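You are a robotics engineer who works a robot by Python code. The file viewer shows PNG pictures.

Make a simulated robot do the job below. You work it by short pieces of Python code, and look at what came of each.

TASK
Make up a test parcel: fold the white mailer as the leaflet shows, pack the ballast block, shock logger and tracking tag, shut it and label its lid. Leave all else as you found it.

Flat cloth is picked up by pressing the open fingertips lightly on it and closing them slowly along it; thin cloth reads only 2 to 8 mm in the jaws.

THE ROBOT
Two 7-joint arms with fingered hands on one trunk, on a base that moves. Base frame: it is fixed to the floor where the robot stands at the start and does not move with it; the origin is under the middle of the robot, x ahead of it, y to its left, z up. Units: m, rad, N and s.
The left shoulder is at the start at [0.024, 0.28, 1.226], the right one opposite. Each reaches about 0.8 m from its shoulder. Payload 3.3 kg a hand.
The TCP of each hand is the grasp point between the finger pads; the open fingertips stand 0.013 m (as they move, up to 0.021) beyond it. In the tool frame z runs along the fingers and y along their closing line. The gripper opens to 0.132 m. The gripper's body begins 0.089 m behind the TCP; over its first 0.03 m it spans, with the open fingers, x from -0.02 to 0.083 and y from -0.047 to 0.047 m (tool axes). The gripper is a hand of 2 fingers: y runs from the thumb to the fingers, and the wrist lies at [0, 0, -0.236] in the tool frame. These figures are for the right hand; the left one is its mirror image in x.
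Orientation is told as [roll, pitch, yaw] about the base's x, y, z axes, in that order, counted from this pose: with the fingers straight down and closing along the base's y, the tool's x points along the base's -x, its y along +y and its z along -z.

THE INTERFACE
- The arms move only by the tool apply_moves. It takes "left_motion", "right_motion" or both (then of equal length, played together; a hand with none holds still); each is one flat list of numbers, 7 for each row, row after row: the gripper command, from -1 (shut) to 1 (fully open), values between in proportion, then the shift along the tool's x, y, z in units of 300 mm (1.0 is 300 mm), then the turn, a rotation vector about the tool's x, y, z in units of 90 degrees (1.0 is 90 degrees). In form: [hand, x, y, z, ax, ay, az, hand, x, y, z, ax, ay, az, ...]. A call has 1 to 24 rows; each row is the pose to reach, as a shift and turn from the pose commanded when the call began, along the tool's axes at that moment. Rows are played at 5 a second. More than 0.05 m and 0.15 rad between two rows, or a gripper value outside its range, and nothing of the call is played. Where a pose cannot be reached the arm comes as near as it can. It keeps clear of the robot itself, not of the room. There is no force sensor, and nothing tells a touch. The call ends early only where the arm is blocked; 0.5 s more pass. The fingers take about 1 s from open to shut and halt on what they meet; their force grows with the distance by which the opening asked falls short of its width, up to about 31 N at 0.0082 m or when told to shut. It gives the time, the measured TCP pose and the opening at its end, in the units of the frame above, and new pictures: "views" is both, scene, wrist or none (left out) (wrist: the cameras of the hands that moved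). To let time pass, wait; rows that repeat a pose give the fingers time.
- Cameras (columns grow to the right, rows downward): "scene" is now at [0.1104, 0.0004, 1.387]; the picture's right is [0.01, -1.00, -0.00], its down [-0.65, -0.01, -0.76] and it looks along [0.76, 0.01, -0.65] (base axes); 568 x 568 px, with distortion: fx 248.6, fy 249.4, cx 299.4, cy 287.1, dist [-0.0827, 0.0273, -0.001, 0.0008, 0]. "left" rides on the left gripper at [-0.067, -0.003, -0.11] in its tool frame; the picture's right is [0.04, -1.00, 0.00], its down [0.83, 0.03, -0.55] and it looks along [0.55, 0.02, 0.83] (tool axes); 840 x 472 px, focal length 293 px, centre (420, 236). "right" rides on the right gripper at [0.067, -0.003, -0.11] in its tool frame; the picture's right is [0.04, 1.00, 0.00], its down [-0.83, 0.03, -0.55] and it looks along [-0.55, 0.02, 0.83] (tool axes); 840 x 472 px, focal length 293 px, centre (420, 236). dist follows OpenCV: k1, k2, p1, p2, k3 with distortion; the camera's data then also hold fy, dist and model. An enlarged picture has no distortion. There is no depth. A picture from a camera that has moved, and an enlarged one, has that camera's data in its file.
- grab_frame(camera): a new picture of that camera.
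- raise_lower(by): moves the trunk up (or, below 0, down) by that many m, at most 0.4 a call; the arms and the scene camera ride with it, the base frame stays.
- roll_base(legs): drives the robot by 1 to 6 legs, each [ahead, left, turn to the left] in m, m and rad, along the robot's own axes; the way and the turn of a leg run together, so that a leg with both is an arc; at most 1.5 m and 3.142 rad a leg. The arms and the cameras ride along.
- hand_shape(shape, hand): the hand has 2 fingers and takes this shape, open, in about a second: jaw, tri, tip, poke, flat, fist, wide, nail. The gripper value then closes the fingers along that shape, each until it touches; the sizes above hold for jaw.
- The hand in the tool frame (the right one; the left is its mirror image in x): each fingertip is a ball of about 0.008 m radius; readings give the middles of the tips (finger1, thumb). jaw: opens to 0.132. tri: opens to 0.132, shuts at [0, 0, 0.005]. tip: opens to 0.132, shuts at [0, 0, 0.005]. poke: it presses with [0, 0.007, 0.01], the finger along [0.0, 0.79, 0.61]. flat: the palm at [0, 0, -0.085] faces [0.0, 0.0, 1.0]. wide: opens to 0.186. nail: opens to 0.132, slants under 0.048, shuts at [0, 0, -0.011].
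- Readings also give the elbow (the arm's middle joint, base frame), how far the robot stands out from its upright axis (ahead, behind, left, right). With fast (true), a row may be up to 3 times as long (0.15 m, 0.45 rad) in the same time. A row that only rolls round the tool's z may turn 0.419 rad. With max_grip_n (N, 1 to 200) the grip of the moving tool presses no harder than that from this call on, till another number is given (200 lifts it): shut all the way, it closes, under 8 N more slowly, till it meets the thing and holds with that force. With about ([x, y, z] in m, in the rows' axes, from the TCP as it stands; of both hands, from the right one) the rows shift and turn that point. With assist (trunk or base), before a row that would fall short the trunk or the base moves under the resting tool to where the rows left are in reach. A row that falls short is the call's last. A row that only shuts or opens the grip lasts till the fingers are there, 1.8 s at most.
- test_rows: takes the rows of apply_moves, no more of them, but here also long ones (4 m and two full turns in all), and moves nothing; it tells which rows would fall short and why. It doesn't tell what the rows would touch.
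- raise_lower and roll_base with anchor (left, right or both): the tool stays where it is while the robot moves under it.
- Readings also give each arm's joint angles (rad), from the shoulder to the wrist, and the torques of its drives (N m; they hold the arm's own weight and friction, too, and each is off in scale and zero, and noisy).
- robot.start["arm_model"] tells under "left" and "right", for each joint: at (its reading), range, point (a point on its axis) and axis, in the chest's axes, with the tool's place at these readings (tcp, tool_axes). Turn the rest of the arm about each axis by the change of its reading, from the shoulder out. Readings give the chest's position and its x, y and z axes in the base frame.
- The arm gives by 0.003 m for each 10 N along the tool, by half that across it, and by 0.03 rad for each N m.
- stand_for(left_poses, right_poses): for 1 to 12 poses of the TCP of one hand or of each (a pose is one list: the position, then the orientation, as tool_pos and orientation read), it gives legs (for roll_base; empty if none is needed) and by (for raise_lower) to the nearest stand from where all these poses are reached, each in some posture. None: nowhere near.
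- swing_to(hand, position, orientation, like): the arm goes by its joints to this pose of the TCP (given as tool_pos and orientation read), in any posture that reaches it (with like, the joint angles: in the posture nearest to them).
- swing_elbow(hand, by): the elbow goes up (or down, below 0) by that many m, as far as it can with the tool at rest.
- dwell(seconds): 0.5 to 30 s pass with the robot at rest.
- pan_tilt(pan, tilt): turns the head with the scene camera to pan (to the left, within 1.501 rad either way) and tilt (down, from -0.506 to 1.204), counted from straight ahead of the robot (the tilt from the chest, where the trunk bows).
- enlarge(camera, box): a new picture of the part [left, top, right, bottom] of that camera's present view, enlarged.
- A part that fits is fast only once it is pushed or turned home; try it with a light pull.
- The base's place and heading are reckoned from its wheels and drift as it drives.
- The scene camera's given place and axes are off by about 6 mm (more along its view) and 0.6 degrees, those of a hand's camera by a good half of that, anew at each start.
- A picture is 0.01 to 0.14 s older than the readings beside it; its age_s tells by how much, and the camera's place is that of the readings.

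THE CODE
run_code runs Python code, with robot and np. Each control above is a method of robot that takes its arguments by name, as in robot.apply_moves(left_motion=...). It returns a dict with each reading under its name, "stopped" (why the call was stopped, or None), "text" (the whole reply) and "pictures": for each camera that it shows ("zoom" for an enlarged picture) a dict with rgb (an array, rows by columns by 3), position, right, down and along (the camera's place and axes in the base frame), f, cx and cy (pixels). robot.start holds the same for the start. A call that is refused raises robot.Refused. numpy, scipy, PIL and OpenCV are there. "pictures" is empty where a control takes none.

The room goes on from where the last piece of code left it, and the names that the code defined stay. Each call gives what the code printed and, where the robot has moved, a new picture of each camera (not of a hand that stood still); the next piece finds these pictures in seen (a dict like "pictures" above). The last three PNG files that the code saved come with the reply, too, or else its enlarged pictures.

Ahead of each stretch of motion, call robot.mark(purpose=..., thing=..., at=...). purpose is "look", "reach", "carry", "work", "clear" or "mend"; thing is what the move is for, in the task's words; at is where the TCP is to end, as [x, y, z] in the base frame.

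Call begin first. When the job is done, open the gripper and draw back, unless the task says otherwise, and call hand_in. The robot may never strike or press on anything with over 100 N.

Request:
begin()

```text
The code runs in /workdir/runs/start0.
time: 0.0
left_tool_pos: [0.3872, 0.1313, 0.9712]
left_orientation: [0.0, 0.002, 0.0]
left_width: 0.1319
left_shape: jaw
left_fingertips: [[0.0008, 0.0742, 0.0049], [-0.0005, -0.0751, 0.0051]]
left_joint angles: [1.993, 0.195, -1.951, 1.705, -1.223, 0.351, -1.644]
left_joint torques: [13.33, 1.49, 4.54, -3.1, 0.16, 0.01, -0.35]
left_elbow: [0.2937, 0.3091, 1.3307]
right_tool_pos: [0.3611, -0.1921, 0.9796]
right_orientation: [-0.002, 0.002, -0.001]
right_width: 0.1317
right_shape: jaw
right_fingertips: [[0.0, 0.0743, 0.0041], [0.0006, -0.074, 0.0048]]
right_joint angles: [2.122, 0.386, -2.079, 1.97, -1.115, 0.339, 1.538]
right_joint torques: [10.62, -0.66, 4.32, -1.59, 0.06, -0.06, -0.35]
right_elbow: [0.2712, -0.3692, 1.3567]
trunk travel left (down, up): [-0.508, 0.253]
robot x, y, heading: [-0.0002, -0.002, -0.003]
stands out: [0.479, 0.28, 0.371, 0.434]
chest position: [0.0087, 0.0005, 1.2264]
chest axes: [[0.9998, 0.0, -0.0221], [0.0, 1.0, 0.0004], [0.0221, -0.0004, 0.9998]]
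head pan, tilt: [0.01, 0.707]
at 0 s; pictures: scene, right, left
```

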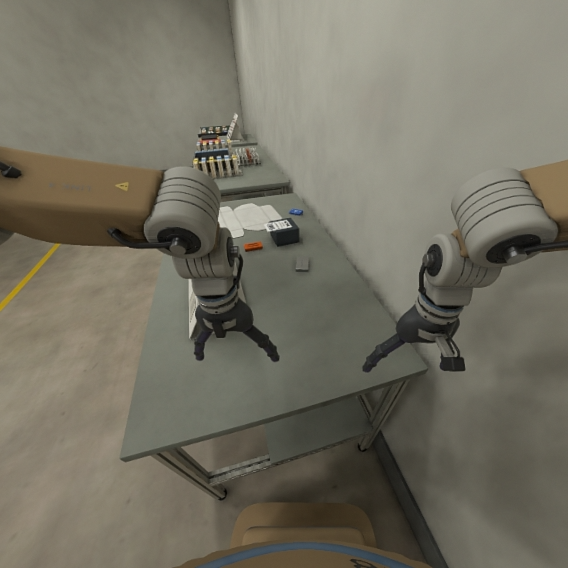

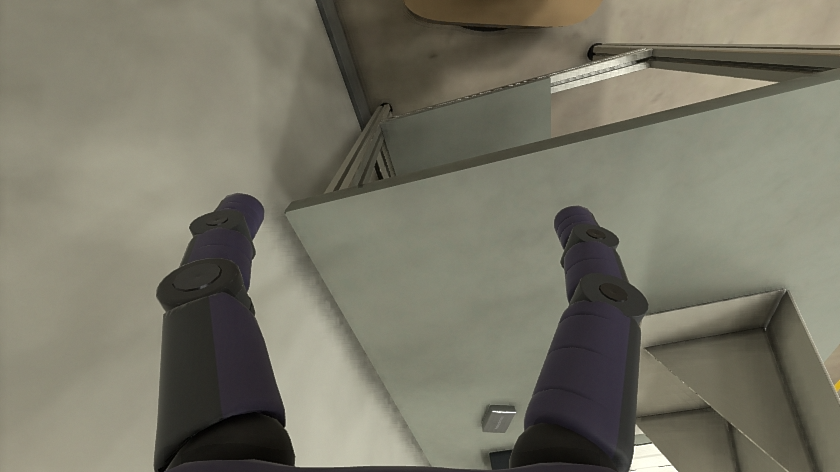

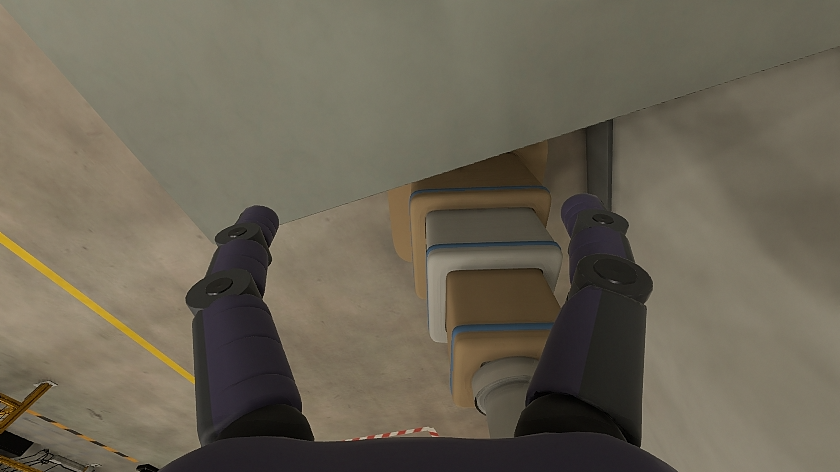

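```python
print(robot.start.keys())
print({k:(v if k!='rgb' else v.shape) for k,v in robot.start['pictures']['scene'].items()})
print(robot.start['arm_model'])
r=robot.enlarge(camera='scene',box=[170,170,330,330])
print(r['text'])
r=robot.enlarge(camera='scene',box=[210,190,310,290])
```

```text
dict_keys(['stopped', 'text', 'time', 'left_tool_pos', 'left_orientation', 'left_width', 'left_shape', 'left_fingertips', 'left_joint angles', 'left_joint torques', 'left_elbow', 'right_tool_pos', 'right_orientation', 'right_width', 'right_shape', 'right_fingertips', 'right_joint angles', 'right_joint torques', 'right_elbow', 'trunk travel left (down, up)', 'robot x, y, heading', 'stands out', 'chest position', 'chest axes', 'head pan, tilt', 'pictures', 'arm_model'])
{'position': array([1.104e-01, 4.000e-04, 1.387e+00]), 'right': array([ 1.020e-02, -9.999e-01, -4.000e-04]), 'down': array([-0.6529, -0.0064, -0.7574]), 'along': array([ 0.7573,  0.008 , -0.653 ]), 'f': 248.6, 'cx': 299.4, 'cy': 287.1, 'fy': 249.4, 'dist': array([-0.0827,  0.0273, -0.001 ,  0.0008,  0.    ]), 'model': 'radial', 'age_s': 0.04, 'rgb': (568, 568, 3)}
{'left': {'at': [1.99334, 0.19495, -1.95128, 1.70571, -1.22278, 0.35046, -1.6448], 'range': [[-1.15192, 2.96706], [-0.40143, 2.56563], [-2.56563, 2.56563], [0.03491, 2.51327], [-1.46608, 1.46608], [-2.00713, 2.00713], [-3.00197, 3.00197]], 'point': [[0.015, 0.2146, 0.0008], [0.015, 0.2807, 0.0008], [0.093, 0.2976, 0.0362], [0.2841, 0.3113, 0.1115], [0.3488, 0.1294, 0.0594], [0.3747, 0.1312, -0.0064], [0.3761, 0.1312, -0.0614]], 'axis': [[0.0, -1.0, 0.0004], [-0.4137, 0.0003, 0.9104], [-0.8931, -0.1939, -0.4058], [0.3186, 0.364, -0.8752], [-0.9277, -0.0696, -0.3667], [-0.0741, 0.9973, -0.0019], [-0.025, 0.0001, 0.9997]], 'slides': [False, False, False, False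, False, False, False], 'tcp': [0.3807, 0.1312, -0.2427], 'tool_axes': [[-0.9997, -0.0001, -0.025], [-0.0001, 1.0, -0.0001], [0.025, -0.0001, -0.9997]]}, 'right': {'at': [2.12215, 0.38624, -2.07886, 1.97135, -1.11474, 0.33947, 1.53764], 'range': [[-1.15192, 2.96706], [-0.40143, 2.56563], [-2.56563, 2.56563], [0.03491, 2.51327], [-1.46608, 1.46608], [-2.00713, 2.00713], [-3.00197, 3.00197]], 'point': [[0.015, -0.2137, 0.001], [0.015, -0.2798, 0.001], [0.0838, -0.3127, 0.0437], [0.2594, -0.3665, 0.1365], [0.3228, -0.1908, 0.065], [0.348, -0.1916, -0.0011], [0.3494, -0.1917, -0.0561]], 'axis': [[0.0, -1.0, 0.0004], [0.5273, -0.0003, -0.8497], [0.7871, -0.3765, 0.4886], [-0.3049, 0.451, 0.8388], [0.9339, -0.0312, 0.3563], [0.0334, 0.9994, 0.0], [0.0249, -0.0009, -0.9997]], 'slides': [False, False, False, False, False, False, False], 'tcp': [0.3539, -0.1918, -0.2374], 'tool_axes': [[-0.9997, 0.0003, -0.0249], [0.0004, 1.0, -0.0009], [0.0249, -0.0009, -0.9997]]}}
3.43 times; it has an f, cx and cy of its own
at 0 s; pictures: 002_zoom.png, 003_zoom.png
```

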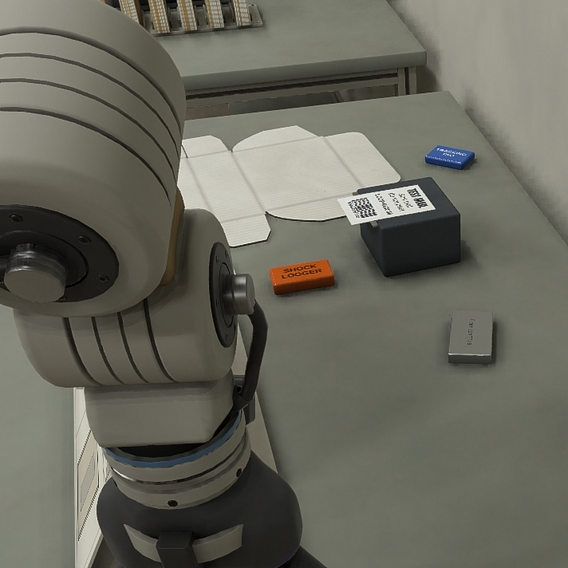

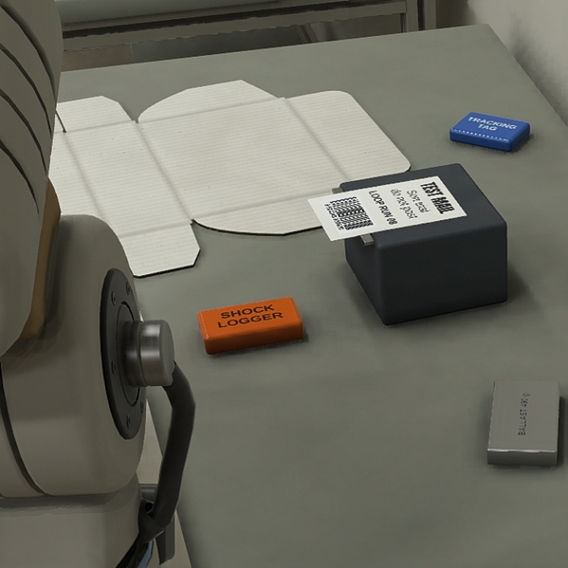

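```python
import cv2
from PIL import Image, ImageDraw
from scipy.spatial.transform import Rotation as Rot
np.set_printoptions(precision=4,suppress=True,linewidth=150)
def ray(p,u,v):
    f=p['f'];fy=p.get('fy',f)
    if p.get('dist') is not None and np.any(p['dist']):
        K=np.array([[f,0,p['cx']],[0,fy,p['cy']],[0,0,1.]])
        x,y=cv2.undistortPointsIter(np.array([[[u,v]]],float),K,np.array(p['dist'],float),None,None,(3,100,1e-9))[0,0]
    else:
        x=(u-p['cx'])/f;y=(v-p['cy'])/fy
    d=np.array(p['along'])+x*np.array(p['right'])+y*np.array(p['down'])
    return np.array(p['position'],float),d/np.linalg.norm(d)
def onz(p,u,v,z):
    o,d=ray(p,u,v);return o+d*(z-o[2])/d[2]
def proj(p,P):
    P=np.atleast_2d(np.array(P,float))-np.array(p['position'])
    x=P@np.array(p['right']);y=P@np.array(p['down']);z=P@np.array(p['along'])
    x=x/z;y=y/z
    if p.get('dist') is not None:
        k1,k2,p1,p2,k3=p['dist'];r2=x*x+y*y;s=1+k1*r2+k2*r2*r2+k3*r2**3
        x,y=x*s+2*p1*x*y+p2*(r2+2*x*x),y*s+p1*(r2+2*y*y)+2*p2*x*y
    return np.squeeze(np.c_[p['cx']+p['f']*x,p['cy']+p.get('fy',p['f'])*y])
def tri(*obs):
    A=np.zeros((3,3));b=np.zeros(3);rs=[]
    for p,u,v in obs:
        o,d=ray(p,u,v);M=np.eye(3)-np.outer(d,d);A+=M;b+=M@o;rs.append((o,M))
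    X=np.linalg.solve(A,b)
    return X,[round(float(np.linalg.norm(M@(X-o))),4) for o,M in rs]
S0=robot.start['pictures']
print(S0.keys())
print(tri((S0['scene'],427,369),(S0['right'],286,211)))
print(tri((S0['scene'],302,263),(S0['right'],499,418)))
for k in S0: print(k,{a:b for a,b in S0[k].items() if a!='rgb'})
z1=robot.enlarge(camera='scene',box=[100,300,300,500])['pictures']['zoom']
z2=robot.enlarge(camera='right',box=[560,250,840,472])['pictures']['zoom']
```

```text
dict_keys(['scene', 'right', 'left'])
(array([ 0.4626, -0.3411,  0.7925]), [0.0019, 0.0019])
(array([0.9688, 0.0008, 0.7762]), [0.0042, 0.0042])
scene {'position': array([0.1104, 0.0004, 1.387 ]), 'right': array([ 0.0102, -0.9999, -0.0004]), 'down': array([-0.6529, -0.0064, -0.7574]), 'along': array([ 0.7573,  0.008 , -0.653 ]), 'f': 248.6, 'cx': 299.4, 'cy': 287.1, 'fy': 249.4, 'dist': array([-0.0827,  0.0273, -0.001 ,  0.0008,  0.    ]), 'model': 'radial', 'age_s': 0.04}
right {'position': array([ 0.2945, -0.1954,  1.0875]), 'right': array([-0.0399,  0.9992,  0.0003]), 'down': array([0.8344, 0.0332, 0.5501]), 'along': array([ 0.5497,  0.0223, -0.8351]), 'f': 293.4, 'cx': 420.0, 'cy': 236.0, 'age_s': 0.03}
left {'position': array([0.4551, 0.1303, 1.0822]), 'right': array([-0.0421, -0.9991, -0.0001]), 'down': array([-0.8316,  0.035 ,  0.5543]), 'along': array([-0.5538,  0.0235, -0.8322]), 'f': 293.4, 'cx': 420.0, 'cy': 236.0, 'age_s': 0.021}
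at 0 s; pictures: 004_zoom.png, 005_zoom.png
```

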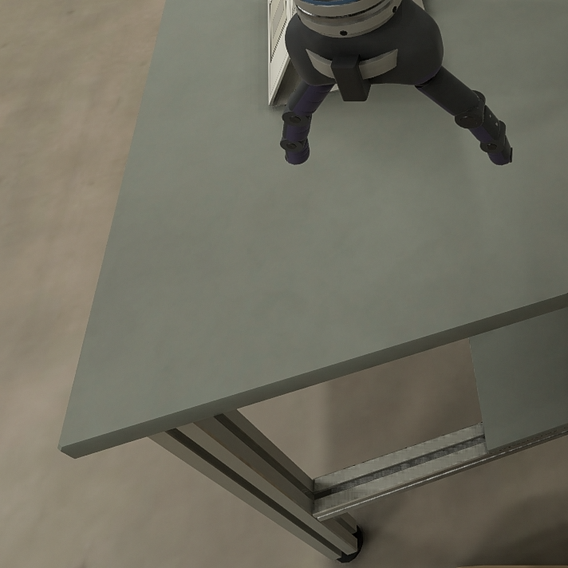

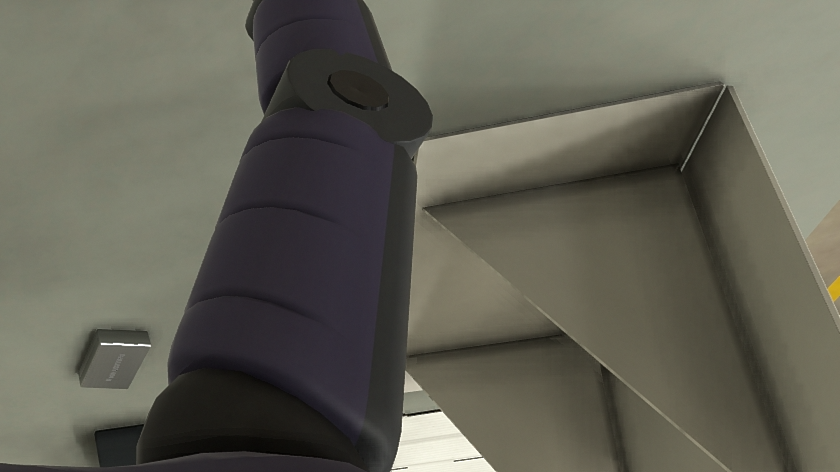

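```python
s=S0['scene']
for z in (0.78,0.79):
  print(z)
  for n,(u,v) in dict(nearL=(121,459),nearR=(427,369),farR=(297,194),Ledge=(161,255),ballast=(302,265),logger=(254,247),disp=(283,243),tag=(296,212),mail=(235,225),mailR=(282,217),stand=(189,340),stand2=(191,280),tab2=(290,183)).items():
    print(n,onz(s,u,v,z))
r=S0['right']
for n,(u,v) in dict(c1=(783,290),c2=(644,320),c3=(840,400)).items(): print(n,onz(r,u,v,0.79))
print(onz(z1,271,106,0.79),onz(z1,60,448,0.79),onz(z1,165,0,0.79))
a=robot.enlarge(camera='scene',box=[160,260,260,360])
a=robot.enlarge(camera='right',box=[600,260,840,472])
```

```text
0.78
nearL [0.2456 0.3861 0.78  ]
nearR [ 0.472  -0.3479  0.78  ]
farR [1.7683 0.0339 0.78  ]
Ledge [1.0297 0.6377 0.78  ]
ballast [ 0.9551 -0.0016  0.78  ]
logger [1.0952 0.2207 0.78  ]
disp [1.1312 0.0885 0.78  ]
tag [1.4795 0.0345 0.78  ]
mail [1.3164 0.3567 0.78  ]
mailR [1.4124 0.1115 0.78  ]
stand [0.5645 0.3422 0.78  ]
stand2 [0.8525 0.4346 0.78  ]
tab2 [1.9948 0.0901 0.78  ]
0.79
nearL [0.2433 0.3797 0.79  ]
nearR [ 0.4661 -0.3422  0.79  ]
farR [1.741  0.0334 0.79  ]
Ledge [1.0146 0.6272 0.79  ]
ballast [ 0.9412 -0.0015  0.79  ]
logger [1.079  0.2171 0.79  ]
disp [1.1144 0.0871 0.79  ]
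tag [1.4569 0.0339 0.79  ]
mail [1.2966 0.3508 0.79  ]
mailR [1.391  0.1097 0.79  ]
stand [0.557  0.3366 0.79  ]
stand2 [0.8403 0.4274 0.79  ]
tab2 [1.9637 0.0886 0.79  ]
c1 [0.5597 0.3175 0.79  ]
c2 [0.6275 0.1536 0.79  ]
c3 [0.8357 0.6348 0.79  ]
[0.5602 0.334  0.79  ] [0.2442 0.3821 0.79  ] [0.729  0.5327 0.79  ]
at 0 s; pictures: 006_zoom.png, 007_zoom.png
```

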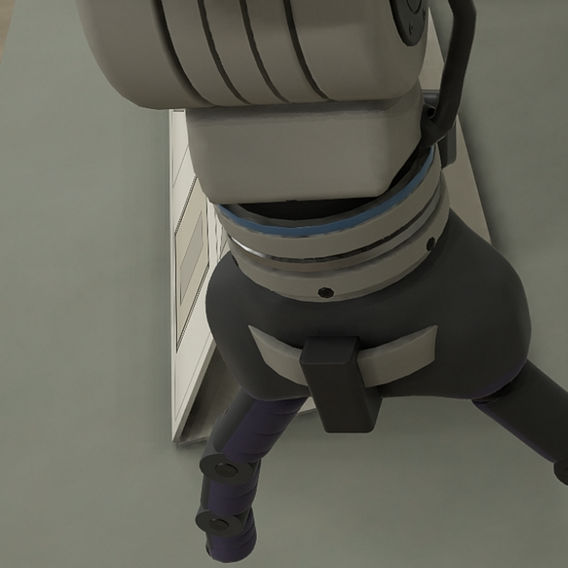

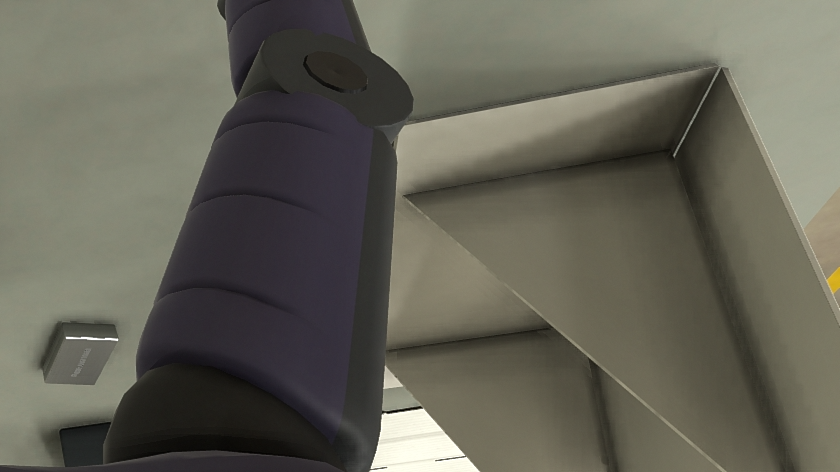

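```python
TH=0.305
U=np.array([np.cos(TH),np.sin(TH)]);V=np.array([np.sin(TH),-np.cos(TH)]);C0=np.array([0.244,0.381])
def uv(u,v): return C0+u*U+v*V
def R2(a): return np.array([[np.cos(a),-np.sin(a)],[np.sin(a),np.cos(a)]])
def leg(p0,h0,p1,h1):
    d=R2(-h0)@(np.array(p1)-np.array(p0));t=h1-h0
    if abs(t)>1e-4: d=R2(-t/2)@d*(t/2)/np.sin(t/2)
    return [float(d[0]),float(d[1]),float(t)]
H=TH-np.pi/2
p1=uv(-0.38,-0.30);p2=uv(0.50,-0.40)
legs=[leg([0,0],0,p1,0),leg(p1,0,p2,H)]
print(legs,p2,H)
robot.mark(purpose='look',thing='leaflet',at=[*(p2+R2(H)@np.array([0.361,-0.192])),0.98])
r=robot.roll_base(legs=legs)
print(r['text'])
```

```text
[[-0.2085497945385148, 0.5530426791907987, 0.0], [0.47067310835758885, 0.8225298401428042, -1.2657963267948966]] [0.6008 0.9127] -1.2657963267948966
time: 8.1
left_tool_pos: [0.8348, 0.5662, 0.9736]
left_orientation: [0.002, 0.002, -1.224]
left_width: 0.1319
left_shape: jaw
left_fingertips: [[0.0008, 0.0742, 0.0049], [-0.0005, -0.0751, 0.0051]]
left_joint angles: [1.993, 0.195, -1.951, 1.705, -1.223, 0.351, -1.644]
left_joint torques: [12.63, 1.2, 4.01, -3.51, 0.16, 0.09, -0.37]
left_elbow: [0.9717, 0.7158, 1.3294]
right_tool_pos: [0.5217, 0.4812, 0.9789]
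right_orientation: [0.001, 0.002, -1.222]
right_width: 0.1317
right_shape: jaw
right_fingertips: [[0.0, 0.0743, 0.0041], [0.0006, -0.074, 0.0048]]
right_joint angles: [2.122, 0.387, -2.079, 1.974, -1.115, 0.34, 1.538]
right_joint torques: [10.13, -1.22, 3.93, -1.67, 0.13, 0.0, -0.38]
right_elbow: [0.3295, 0.5054, 1.3554]
trunk travel left (down, up): [-0.508, 0.253]
robot x, y, heading: [0.5806, 0.8867, -1.223]
stands out: [0.479, 0.299, 0.37, 0.435]
chest position: [0.5822, 0.8792, 1.2264]
chest axes: [[0.3401, -0.9402, -0.0218], [0.9404, 0.3401, 0.0008], [0.0067, -0.0207, 0.9998]]
head pan, tilt: [0.01, 0.707]
cut short: leg 2
at 8 s; pictures: scene, right, left
```

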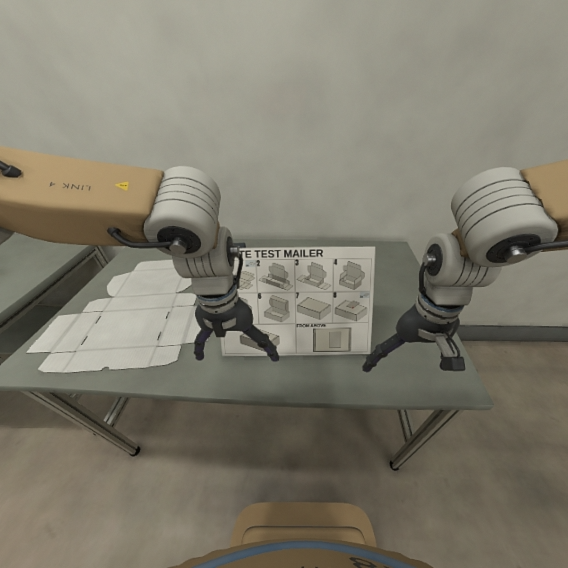

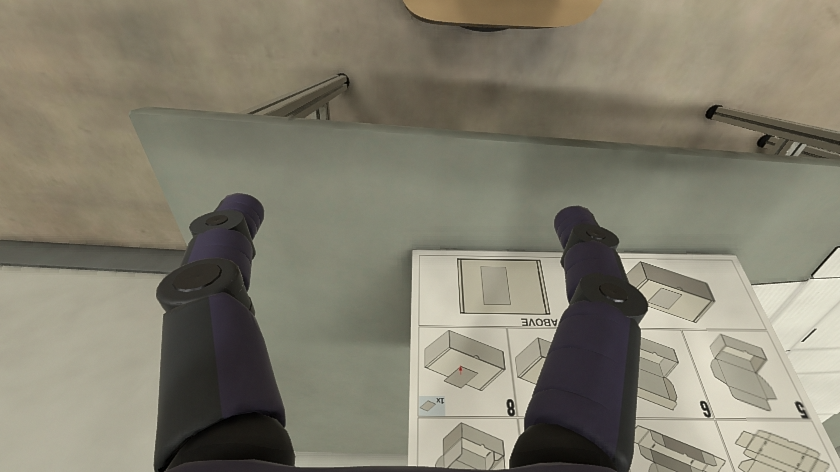

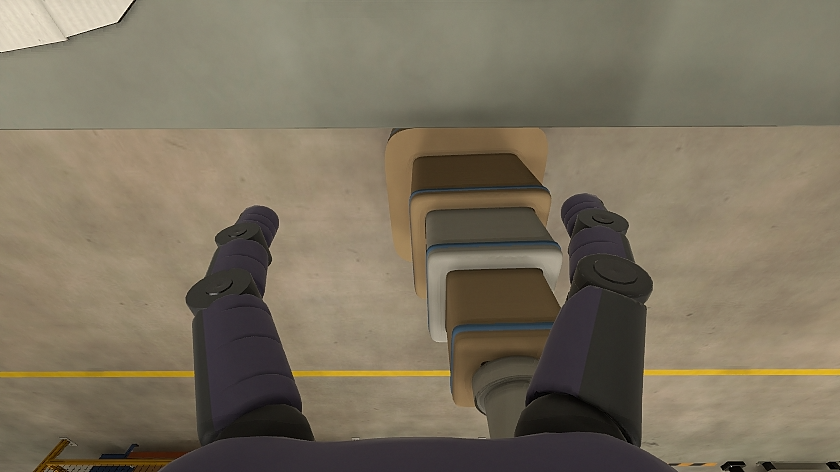

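```python
print(r['stopped'],[k for k in r.keys()])
print(r.get('cut short'))
S1=dict(seen)
a=robot.enlarge(camera='scene',box=[225,240,305,320])
a=robot.enlarge(camera='scene',box=[295,240,385,330])
a=robot.enlarge(camera='scene',box=[215,240,385,365])
```

```text
None ['stopped', 'text', 'time', 'left_tool_pos', 'left_orientation', 'left_width', 'left_shape', 'left_fingertips', 'left_joint angles', 'left_joint torques', 'left_elbow', 'right_tool_pos', 'right_orientation', 'right_width', 'right_shape', 'right_fingertips', 'right_joint angles', 'right_joint torques', 'right_elbow', 'trunk travel left (down, up)', 'robot x, y, heading', 'stands out', 'chest position', 'chest axes', 'head pan, tilt', 'cut short', 'pictures']
leg 2
at 8 s; pictures: 010_zoom.png, 011_zoom.png, 012_zoom.png
```

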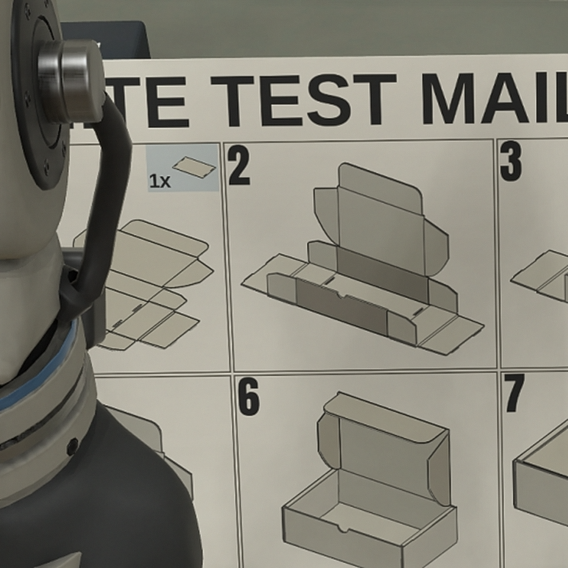

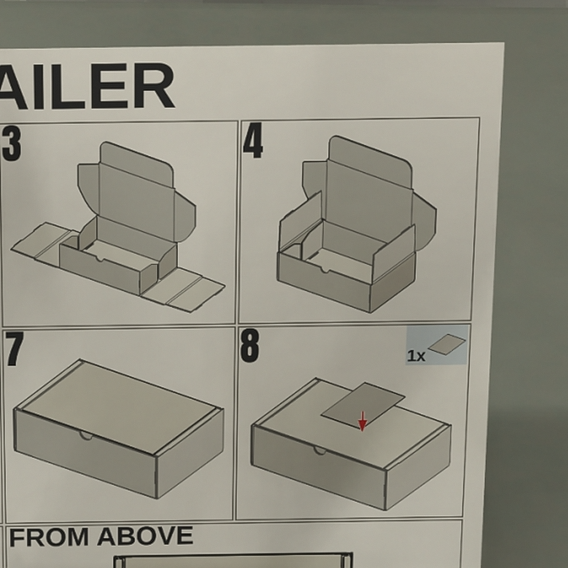

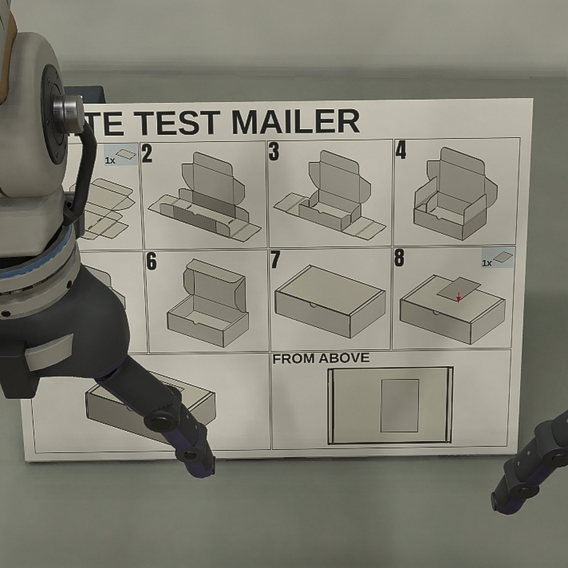

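```python
def zoom(cam,box,name=None,rot=0):
    p=robot.enlarge(camera=cam,box=[int(b) for b in box])['pictures']['zoom']
    if name:
        im=Image.fromarray(p['rgb'])
        if rot: im=im.rotate(rot,expand=True)
        im.save(name)
    return p
zoom('right',[600,240,840,472],'a.png',180)
zoom('scene',[285,315,375,360],'b.png')
zb=zoom('scene',[10,230,230,400],'c.png')
```

```text
at 8 s; pictures: a.png, b.png, c.png
```

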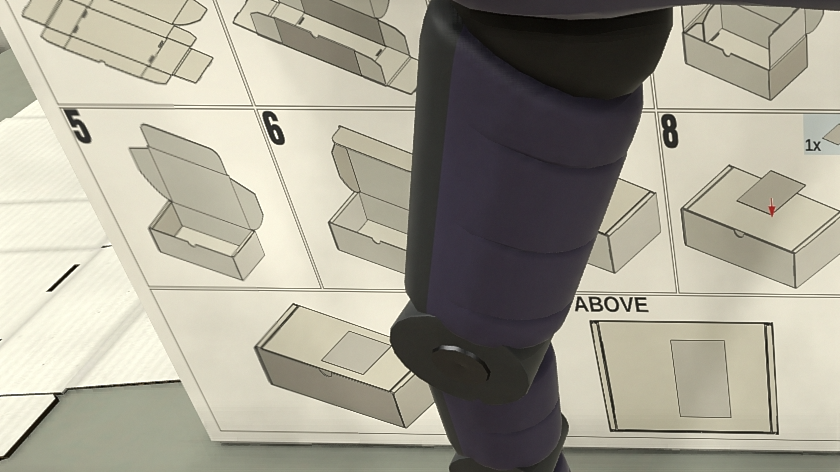

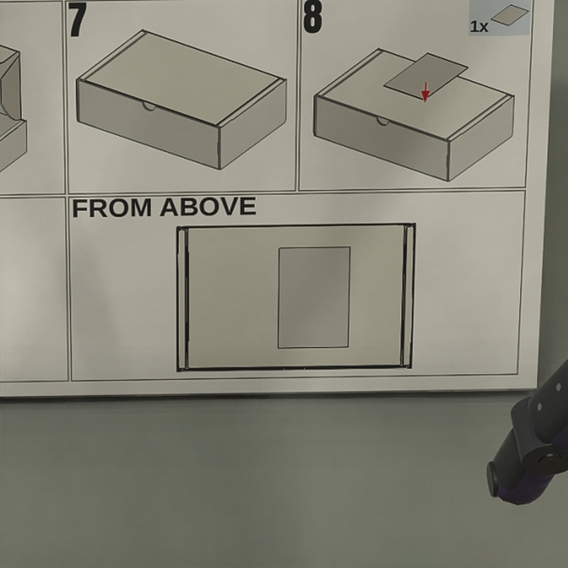

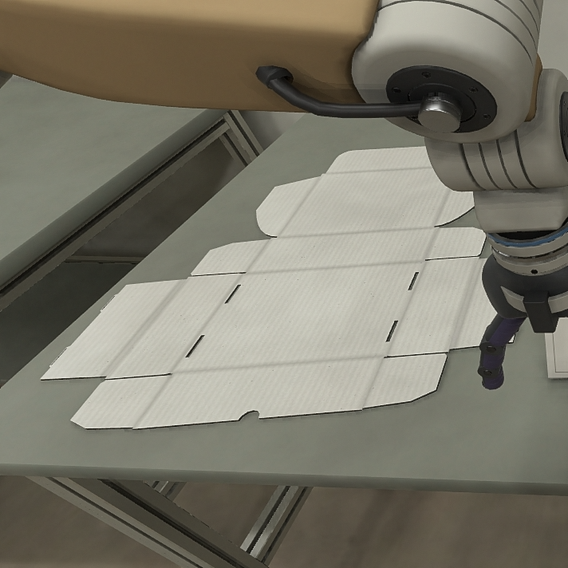

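```python
zl=zoom('scene',[305,315,361,360],'a.png')
zl2=zoom('scene',[290,285,380,330],'b.png')
s=S1['scene']
print(tri((s,493,405),(S1['right'],131,112)))
print(tri((s,365,353),(S1['right'],412,250)))
print(tri((s,222,355),(S1['right'],737,255)))
for n,(u,v) in dict(bFL=(170,374),bFR=(386,358),bBL=(245,273),bBR=(425,259),fwL=(133,428),fwR=(364,409),bwL=(276,238),bwR=(434,227),lidL=(327,174),sideL=(41,380),earL=(78,428)).items():
    print(n,onz(zb,u,v,0.79))
```

```text
(array([0.2648, 0.388 , 0.7933]), [0.0024, 0.0024])
(array([0.5835, 0.3002, 0.7381]), [0.0018, 0.0018])
(array([0.966 , 0.4842, 0.7843]), [0.0017, 0.0017])
bFL [1.3823 0.6392 0.79  ]
bFR [1.1606 0.5326 0.79  ]
bBL [1.4526 0.4913 0.79  ]
bBR [1.2377 0.3821 0.79  ]
fwL [1.3496 0.7002 0.79  ]
fwR [1.1313 0.5944 0.79  ]
bwL [1.4762 0.4243 0.79  ]
bwR [1.2739 0.3231 0.79  ]
lidL [1.5375 0.2794 0.79  ]
sideL [1.5154 0.6975 0.79  ]
earL [1.4059 0.7211 0.79  ]
at 8 s; pictures: a.png, b.png
```

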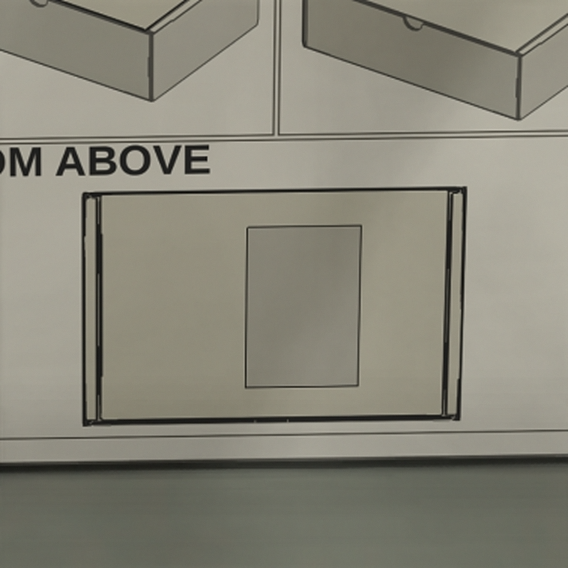

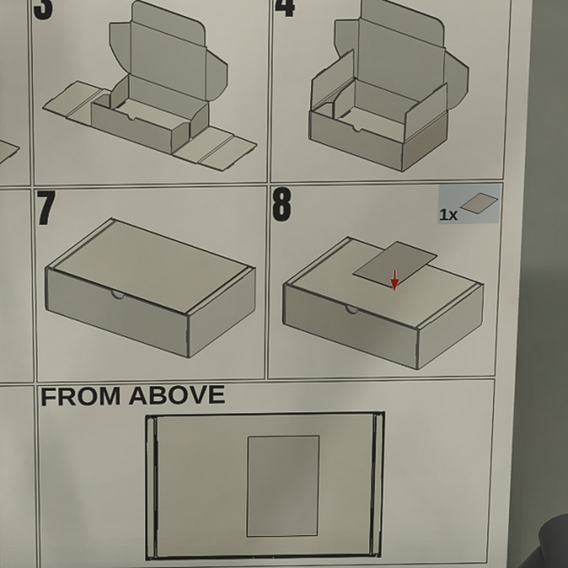

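```python
s=S1['scene'];rr=S1['right'];ll=S1['left']
pos=np.array([0.5806,0.8867]);hd=-1.223
def torobot(P): return np.r_[R2(-hd)@(np.array(P)[:2]-pos),P[2]]
print('legL',torobot(onz(s,135,453,0)),torobot(onz(rr,711,112,0)),'legR',torobot(onz(s,394,467,0)),torobot(onz(rr,345,80,0)))
for uvp in [(493,405),(250,401),(0,387),(408,241)]: print('edge',torobot(onz(s,*uvp,0.79)))
for uvp in [(0,129),(420,128),(839,124)]: print('edgeL',torobot(onz(ll,*uvp,0.79)))
for uvp in [(131,112),(839,166)]: print('edgeR',torobot(onz(rr,*uvp,0.79)))
X,e=tri((s,302,503),(rr,510,24));print('base',torobot(X),e)
for z in (0.2,0.25,0.3): print(z,[torobot(onz(s,*q,z)) for q in [(302,502),(231,545),(376,545)]],[torobot(onz(rr,*q,z)) for q in [(510,25),(404,0),(603,0)]])
for n,(u,v) in dict(bFL=(170,374),bFR=(386,358),bBL=(245,273),bBR=(425,259),fwL=(133,428),fwR=(364,409),sideL=(41,380),sideL2=(126,284),tuck=(343,151)).items():
    print(n,torobot(onz(zb,u,v,0.79)))
zoom('left',[360,110,620,440],'a.png')
zoom('scene',[0,340,200,480],'b.png')
zoom('left',[0,0,160,90],'c.png')
```

```text
legL [0.4484 0.8249 0.    ] [0.4571 0.824  0.    ] legR [ 0.4121 -0.4468  0.    ] [ 0.409  -0.4367  0.    ]
edge [ 0.3642 -0.4723  0.79  ]
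edge [0.378  0.1236 0.79  ]
edge [0.3947 0.7895 0.79  ]
edge [ 1.144  -0.5089  0.79  ]
edgeL [0.4005 0.5373 0.79  ]
edgeL [0.3852 0.131  0.79  ]
edgeL [ 0.3729 -0.2696  0.79  ]
edgeR [ 0.3606 -0.4669  0.79  ]
edgeR [0.3851 0.2484 0.79  ]
base [ 0.2478 -0.0023  0.2902] [0.0072, 0.0072]
0.2 [array([ 0.2556, -0.0068,  0.2   ]), array([0.1363, 0.2362, 0.2   ]), array([ 0.1415, -0.2599,  0.2   ])] [array([0.2512, 0.0246, 0.2   ]), array([ 0.2136, -0.236 ,  0.2   ]), array([0.1946, 0.2345, 0.2   ])]
0.25 [array([ 0.2494, -0.0066,  0.25  ]), array([0.1352, 0.2263, 0.25  ]), array([ 0.1402, -0.249 ,  0.25  ])] [array([0.2536, 0.0122, 0.25  ]), array([ 0.2181, -0.2338,  0.25  ]), array([0.2002, 0.2103, 0.25  ])]
0.3 [array([ 0.2433, -0.0063,  0.3   ]), array([0.1341, 0.2163, 0.3   ]), array([ 0.1389, -0.238 ,  0.3   ])] [array([ 0.256 , -0.0002,  0.3   ]), array([ 0.2227, -0.2315,  0.3   ]), array([0.2058, 0.186 , 0.3   ])]
bFL [0.5059 0.6693 0.79  ]
bFR [0.5306 0.4246 0.79  ]
bBL [0.6689 0.685  0.79  ]
bBR [0.6983 0.4457 0.79  ]
fwL [0.4375 0.6594 0.79  ]
fwR [0.4625 0.4181 0.79  ]
sideL [0.4965 0.8144 0.79  ]
sideL2 [0.6471 0.8343 0.79  ]
tuck [0.9646 0.7003 0.79  ]
at 8 s; pictures: a.png, b.png, c.png
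```

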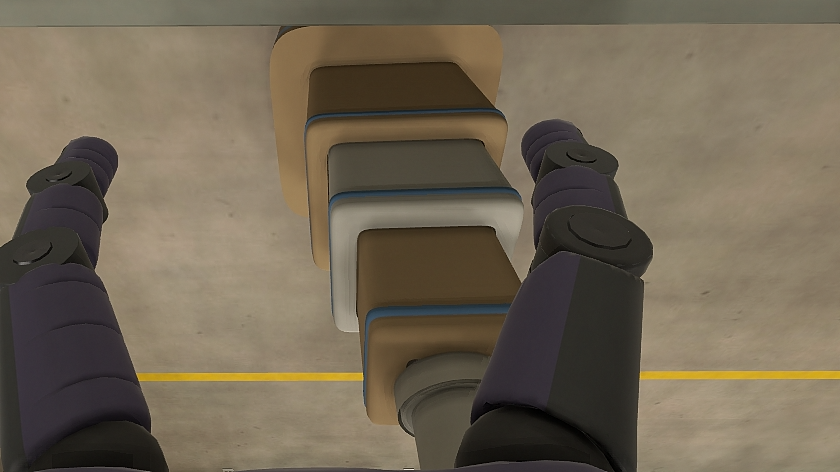

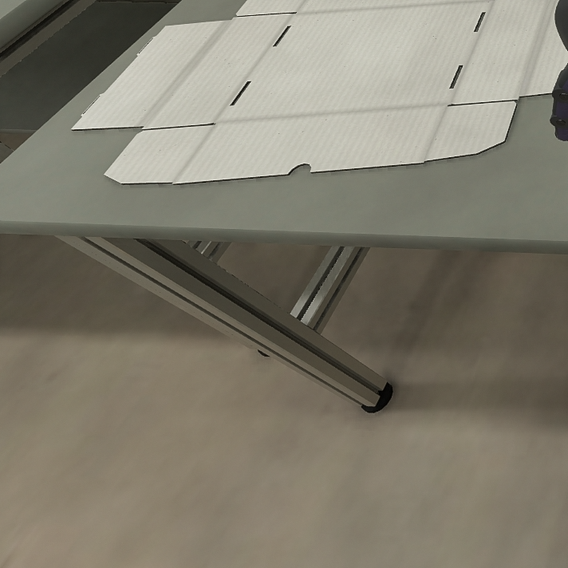

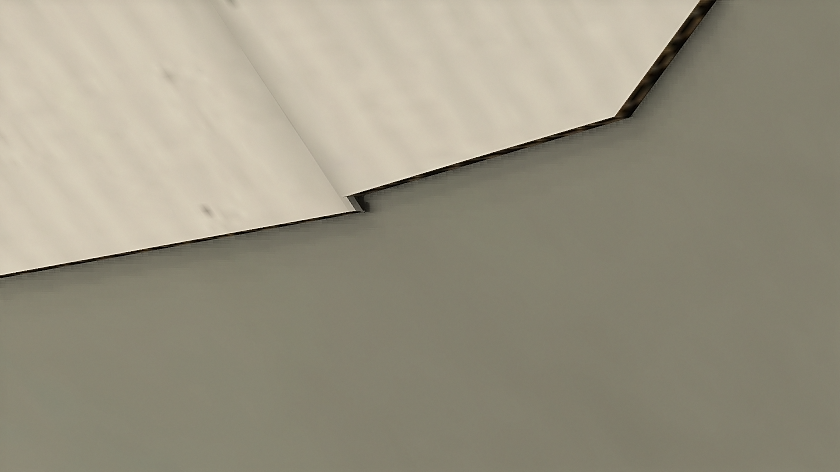

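```python
BL=onz(s,222,355.5,0.79);BR=onz(s,369.5,353.5,0.79)
print(torobot(BL),torobot(BR),np.linalg.norm(BL-BR))
print(torobot(onz(rr,735,254,0.79)),torobot(onz(rr,412,249,0.79)))
# top right corner: on the plane through BR square to the foot line
n=(BL-BR)/np.linalg.norm(BL-BR)
o,d=ray(s,375,247);t=((BR-o)@n)/(d@n);print(torobot(o+t*d))
# right edge line from two cameras
def plane(p,a,b):
    o,d1=ray(p,*a);_,d2=ray(p,*b);nn=np.cross(d1,d2);return o,nn/np.linalg.norm(nn)
o1,n1=plane(rr,(412,250),(408,465))
t=((o1-o)@n1)/(d@n1);print(torobot(o+t*d))
o1,n1=plane(rr,(737,255),(834,440))
o2,n2=plane(rr,(412,250),(408,465))
dd=np.cross(n1,n2);dd/=np.linalg.norm(dd);print('edge dir',R2(-hd)@dd[:2],dd[2])
print('table left end',torobot(onz(s,0,368,0.79)),torobot(onz(s,124,247,0.79)))
```

```text
[0.5064 0.2229 0.79  ] [ 0.5173 -0.1945  0.79  ] 0.4174615954843064
[0.5021 0.2124 0.79  ] [ 0.5105 -0.1968  0.79  ]
[ 0.6642 -0.1906  1.0481]
[ 0.6694 -0.1924  1.0449]
edge dir [-0.4942 -0.0144] -0.8692343343442318
table left end [0.4482 0.8434 0.79  ] [1.0863 0.844  0.79  ]
at 8 s; pictures: none, as the robot has not moved
```

```python
pa=np.array([0.03,0.40]);pb=np.array([0.168,0.513])
legs=[leg([0,0],0,pa,0.05),leg(pa,0.05,pb,0.103)]
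print(legs)
tgt=pos+R2(hd)@(pb+R2(0.103)@np.array([0.387,0.131]))
robot.mark(purpose='reach',thing='white mailer',at=[*tgt,0.97])
r=robot.roll_base(legs=legs)
print(r['text'])
```

```text
[[0.03999374973956783, 0.39916666319423777, 0.05], [0.14624957917350428, 0.10213475672213143, 0.05299999999999999]]
time: 12.2
left_tool_pos: [1.3942, 0.6135, 0.973]
left_orientation: [0.0, 0.003, -1.111]
left_width: 0.1319
left_shape: jaw
left_fingertips: [[0.0008, 0.0742, 0.0049], [-0.0005, -0.0751, 0.0051]]
left_joint angles: [1.993, 0.194, -1.951, 1.702, -1.223, 0.353, -1.648]
left_joint torques: [13.1, 1.16, 4.63, -3.06, 0.14, -0.01, -0.27]
left_elbow: [1.5151, 0.7768, 1.3307]
right_tool_pos: [1.0932, 0.4934, 0.9791]
right_orientation: [0.0, 0.001, -1.113]
right_width: 0.1317
right_shape: jaw
right_fingertips: [[0.0, 0.0743, 0.0041], [0.0006, -0.074, 0.0048]]
right_joint angles: [2.122, 0.387, -2.079, 1.97, -1.115, 0.34, 1.536]
right_joint torques: [10.37, -1.0, 4.29, -1.48, 0.07, -0.08, -0.28]
right_elbow: [0.8945, 0.4956, 1.3548]
trunk travel left (down, up): [-0.508, 0.253]
robot x, y, heading: [1.1083, 0.9046, -1.11]
stands out: [0.48, 0.311, 0.371, 0.434]
chest position: [1.1093, 0.8942, 1.2254]
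chest axes: [[0.4435, -0.896, -0.0224], [0.8962, 0.4436, 0.0002], [0.0098, -0.0201, 0.9997]]
head pan, tilt: [0.01, 0.707]
at 12 s; pictures: scene, right, left
```

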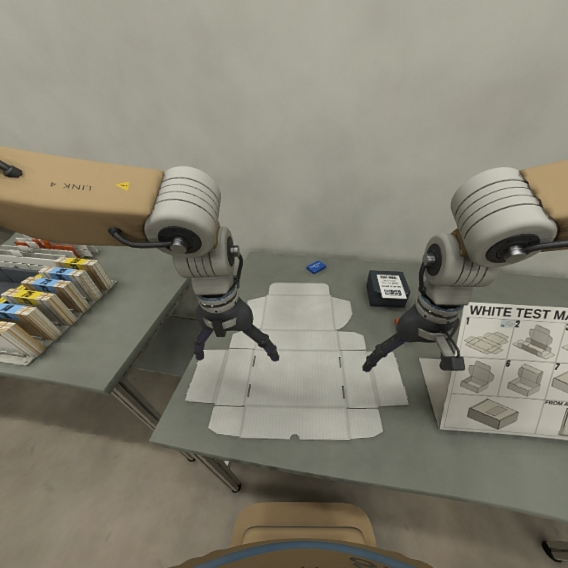

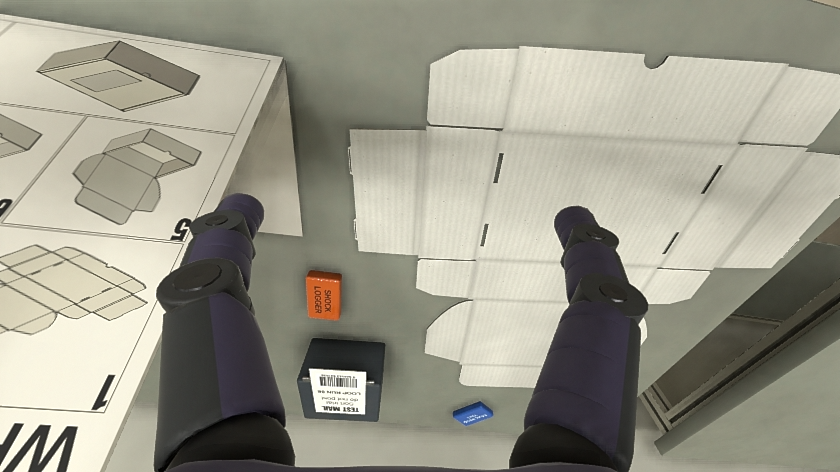

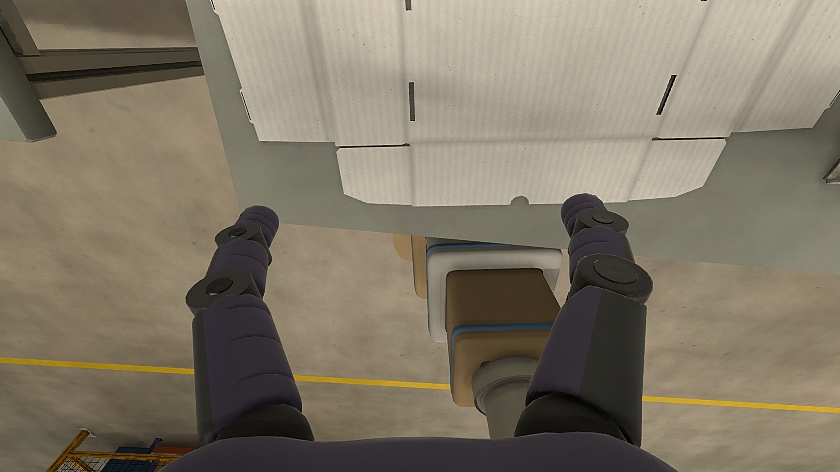

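```python
WO=np.array([1.1083,0.9046,0]);WH=-1.11
RW=Rot.from_euler('z',WH).as_matrix()
def toW(P): return (np.array(P,float)-WO)@RW
def toB(P): return RW@np.array(P,float)+WO
def picW(p):
    q=dict(p);q['position']=toW(p['position'])
    for k in('right','down','along'): q[k]=np.array(p[k])@RW
    return q
def zoom(cam,box,name=None,rot=0):
    p=picW(robot.enlarge(camera=cam,box=[int(b) for b in box])['pictures']['zoom'])
    if name:
        im=Image.fromarray(p['rgb'])
        if rot: im=im.rotate(rot,expand=True)
        im.save(name)
    return p
S2={k:picW(v) for k,v in seen.items()}
za=zoom('scene',[180,275,420,450],'a.png')
zr=zoom('right',[330,30,700,238],'b.png')
zlf=zoom('left',[200,0,600,225],'c.png')
```

```text
at 12 s; pictures: a.png, b.png, c.png
```

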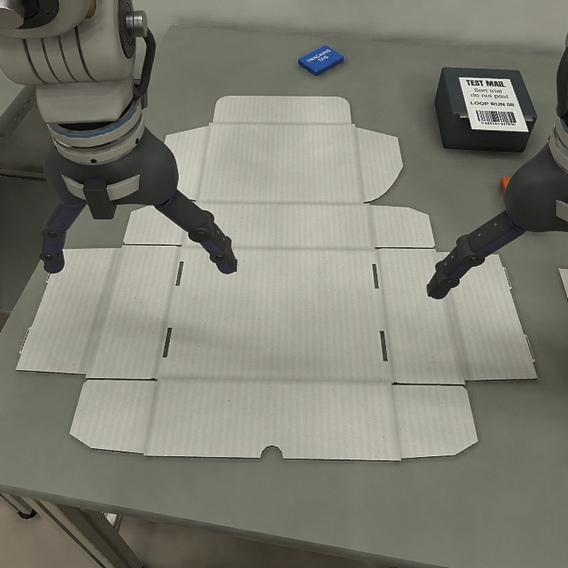

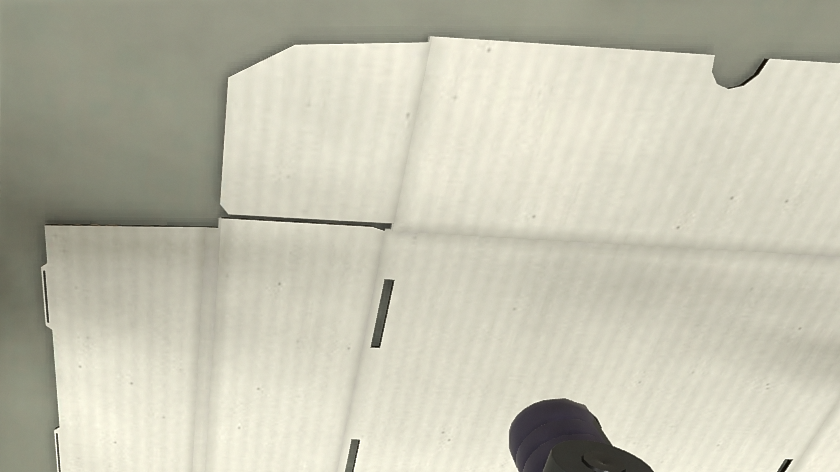

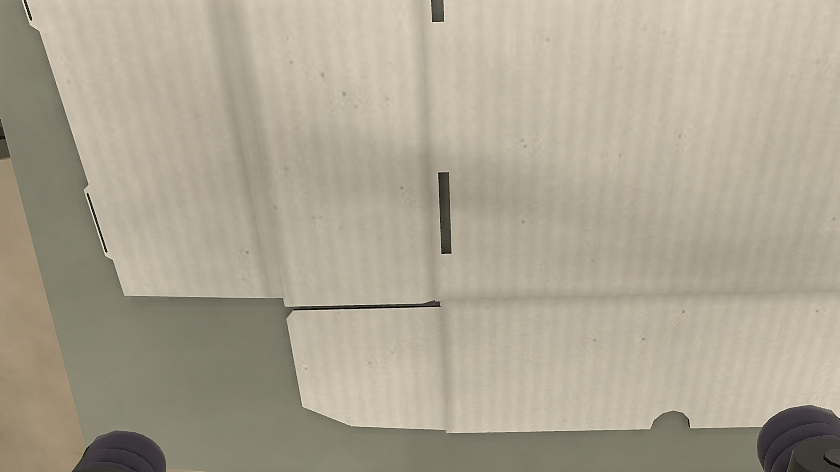

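```python
zr2=zoom('right',[330,215,700,423],'a.png')
zr3=zoom('right',[600,30,840,320],'b.png')
zl2=zoom('left',[560,0,840,225],'c.png')
print(zr2['rgb'].shape,zr3['rgb'].shape,zl2['rgb'].shape)
```

```text
(472, 840, 3) (472, 840, 3) (472, 840, 3)
at 12 s; pictures: a.png, b.png, c.png
```

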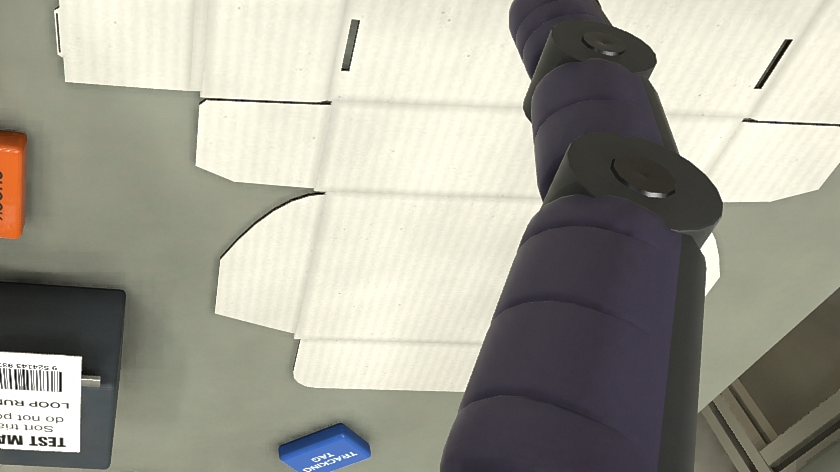

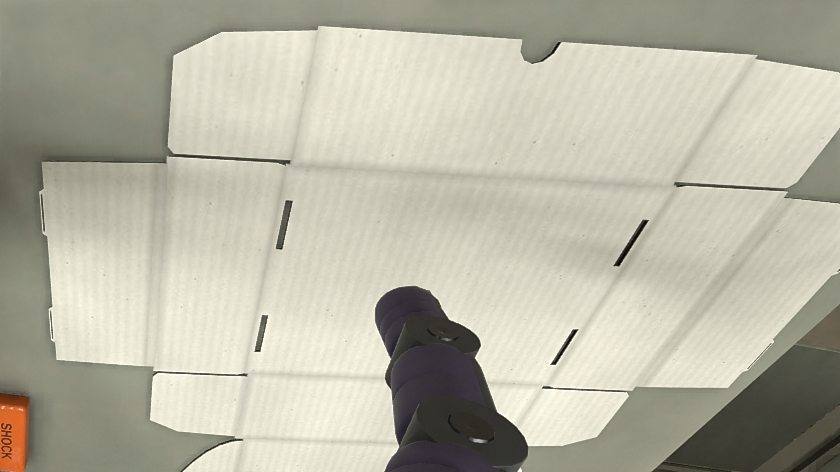

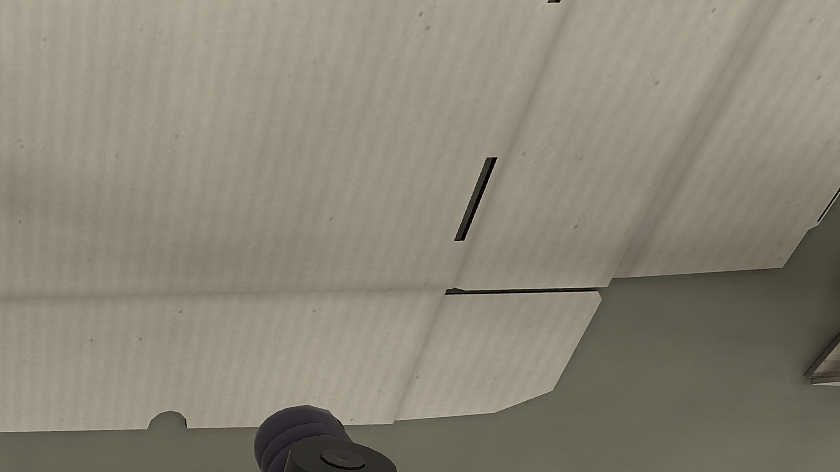

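```python
zs1=zoom('scene',[180,335,300,455],'a.png')
zs2=zoom('scene',[295,325,420,450],'b.png')
zs3=zoom('scene',[240,250,365,375],'c.png')
```

```text
at 12 s; pictures: a.png, b.png, c.png
```

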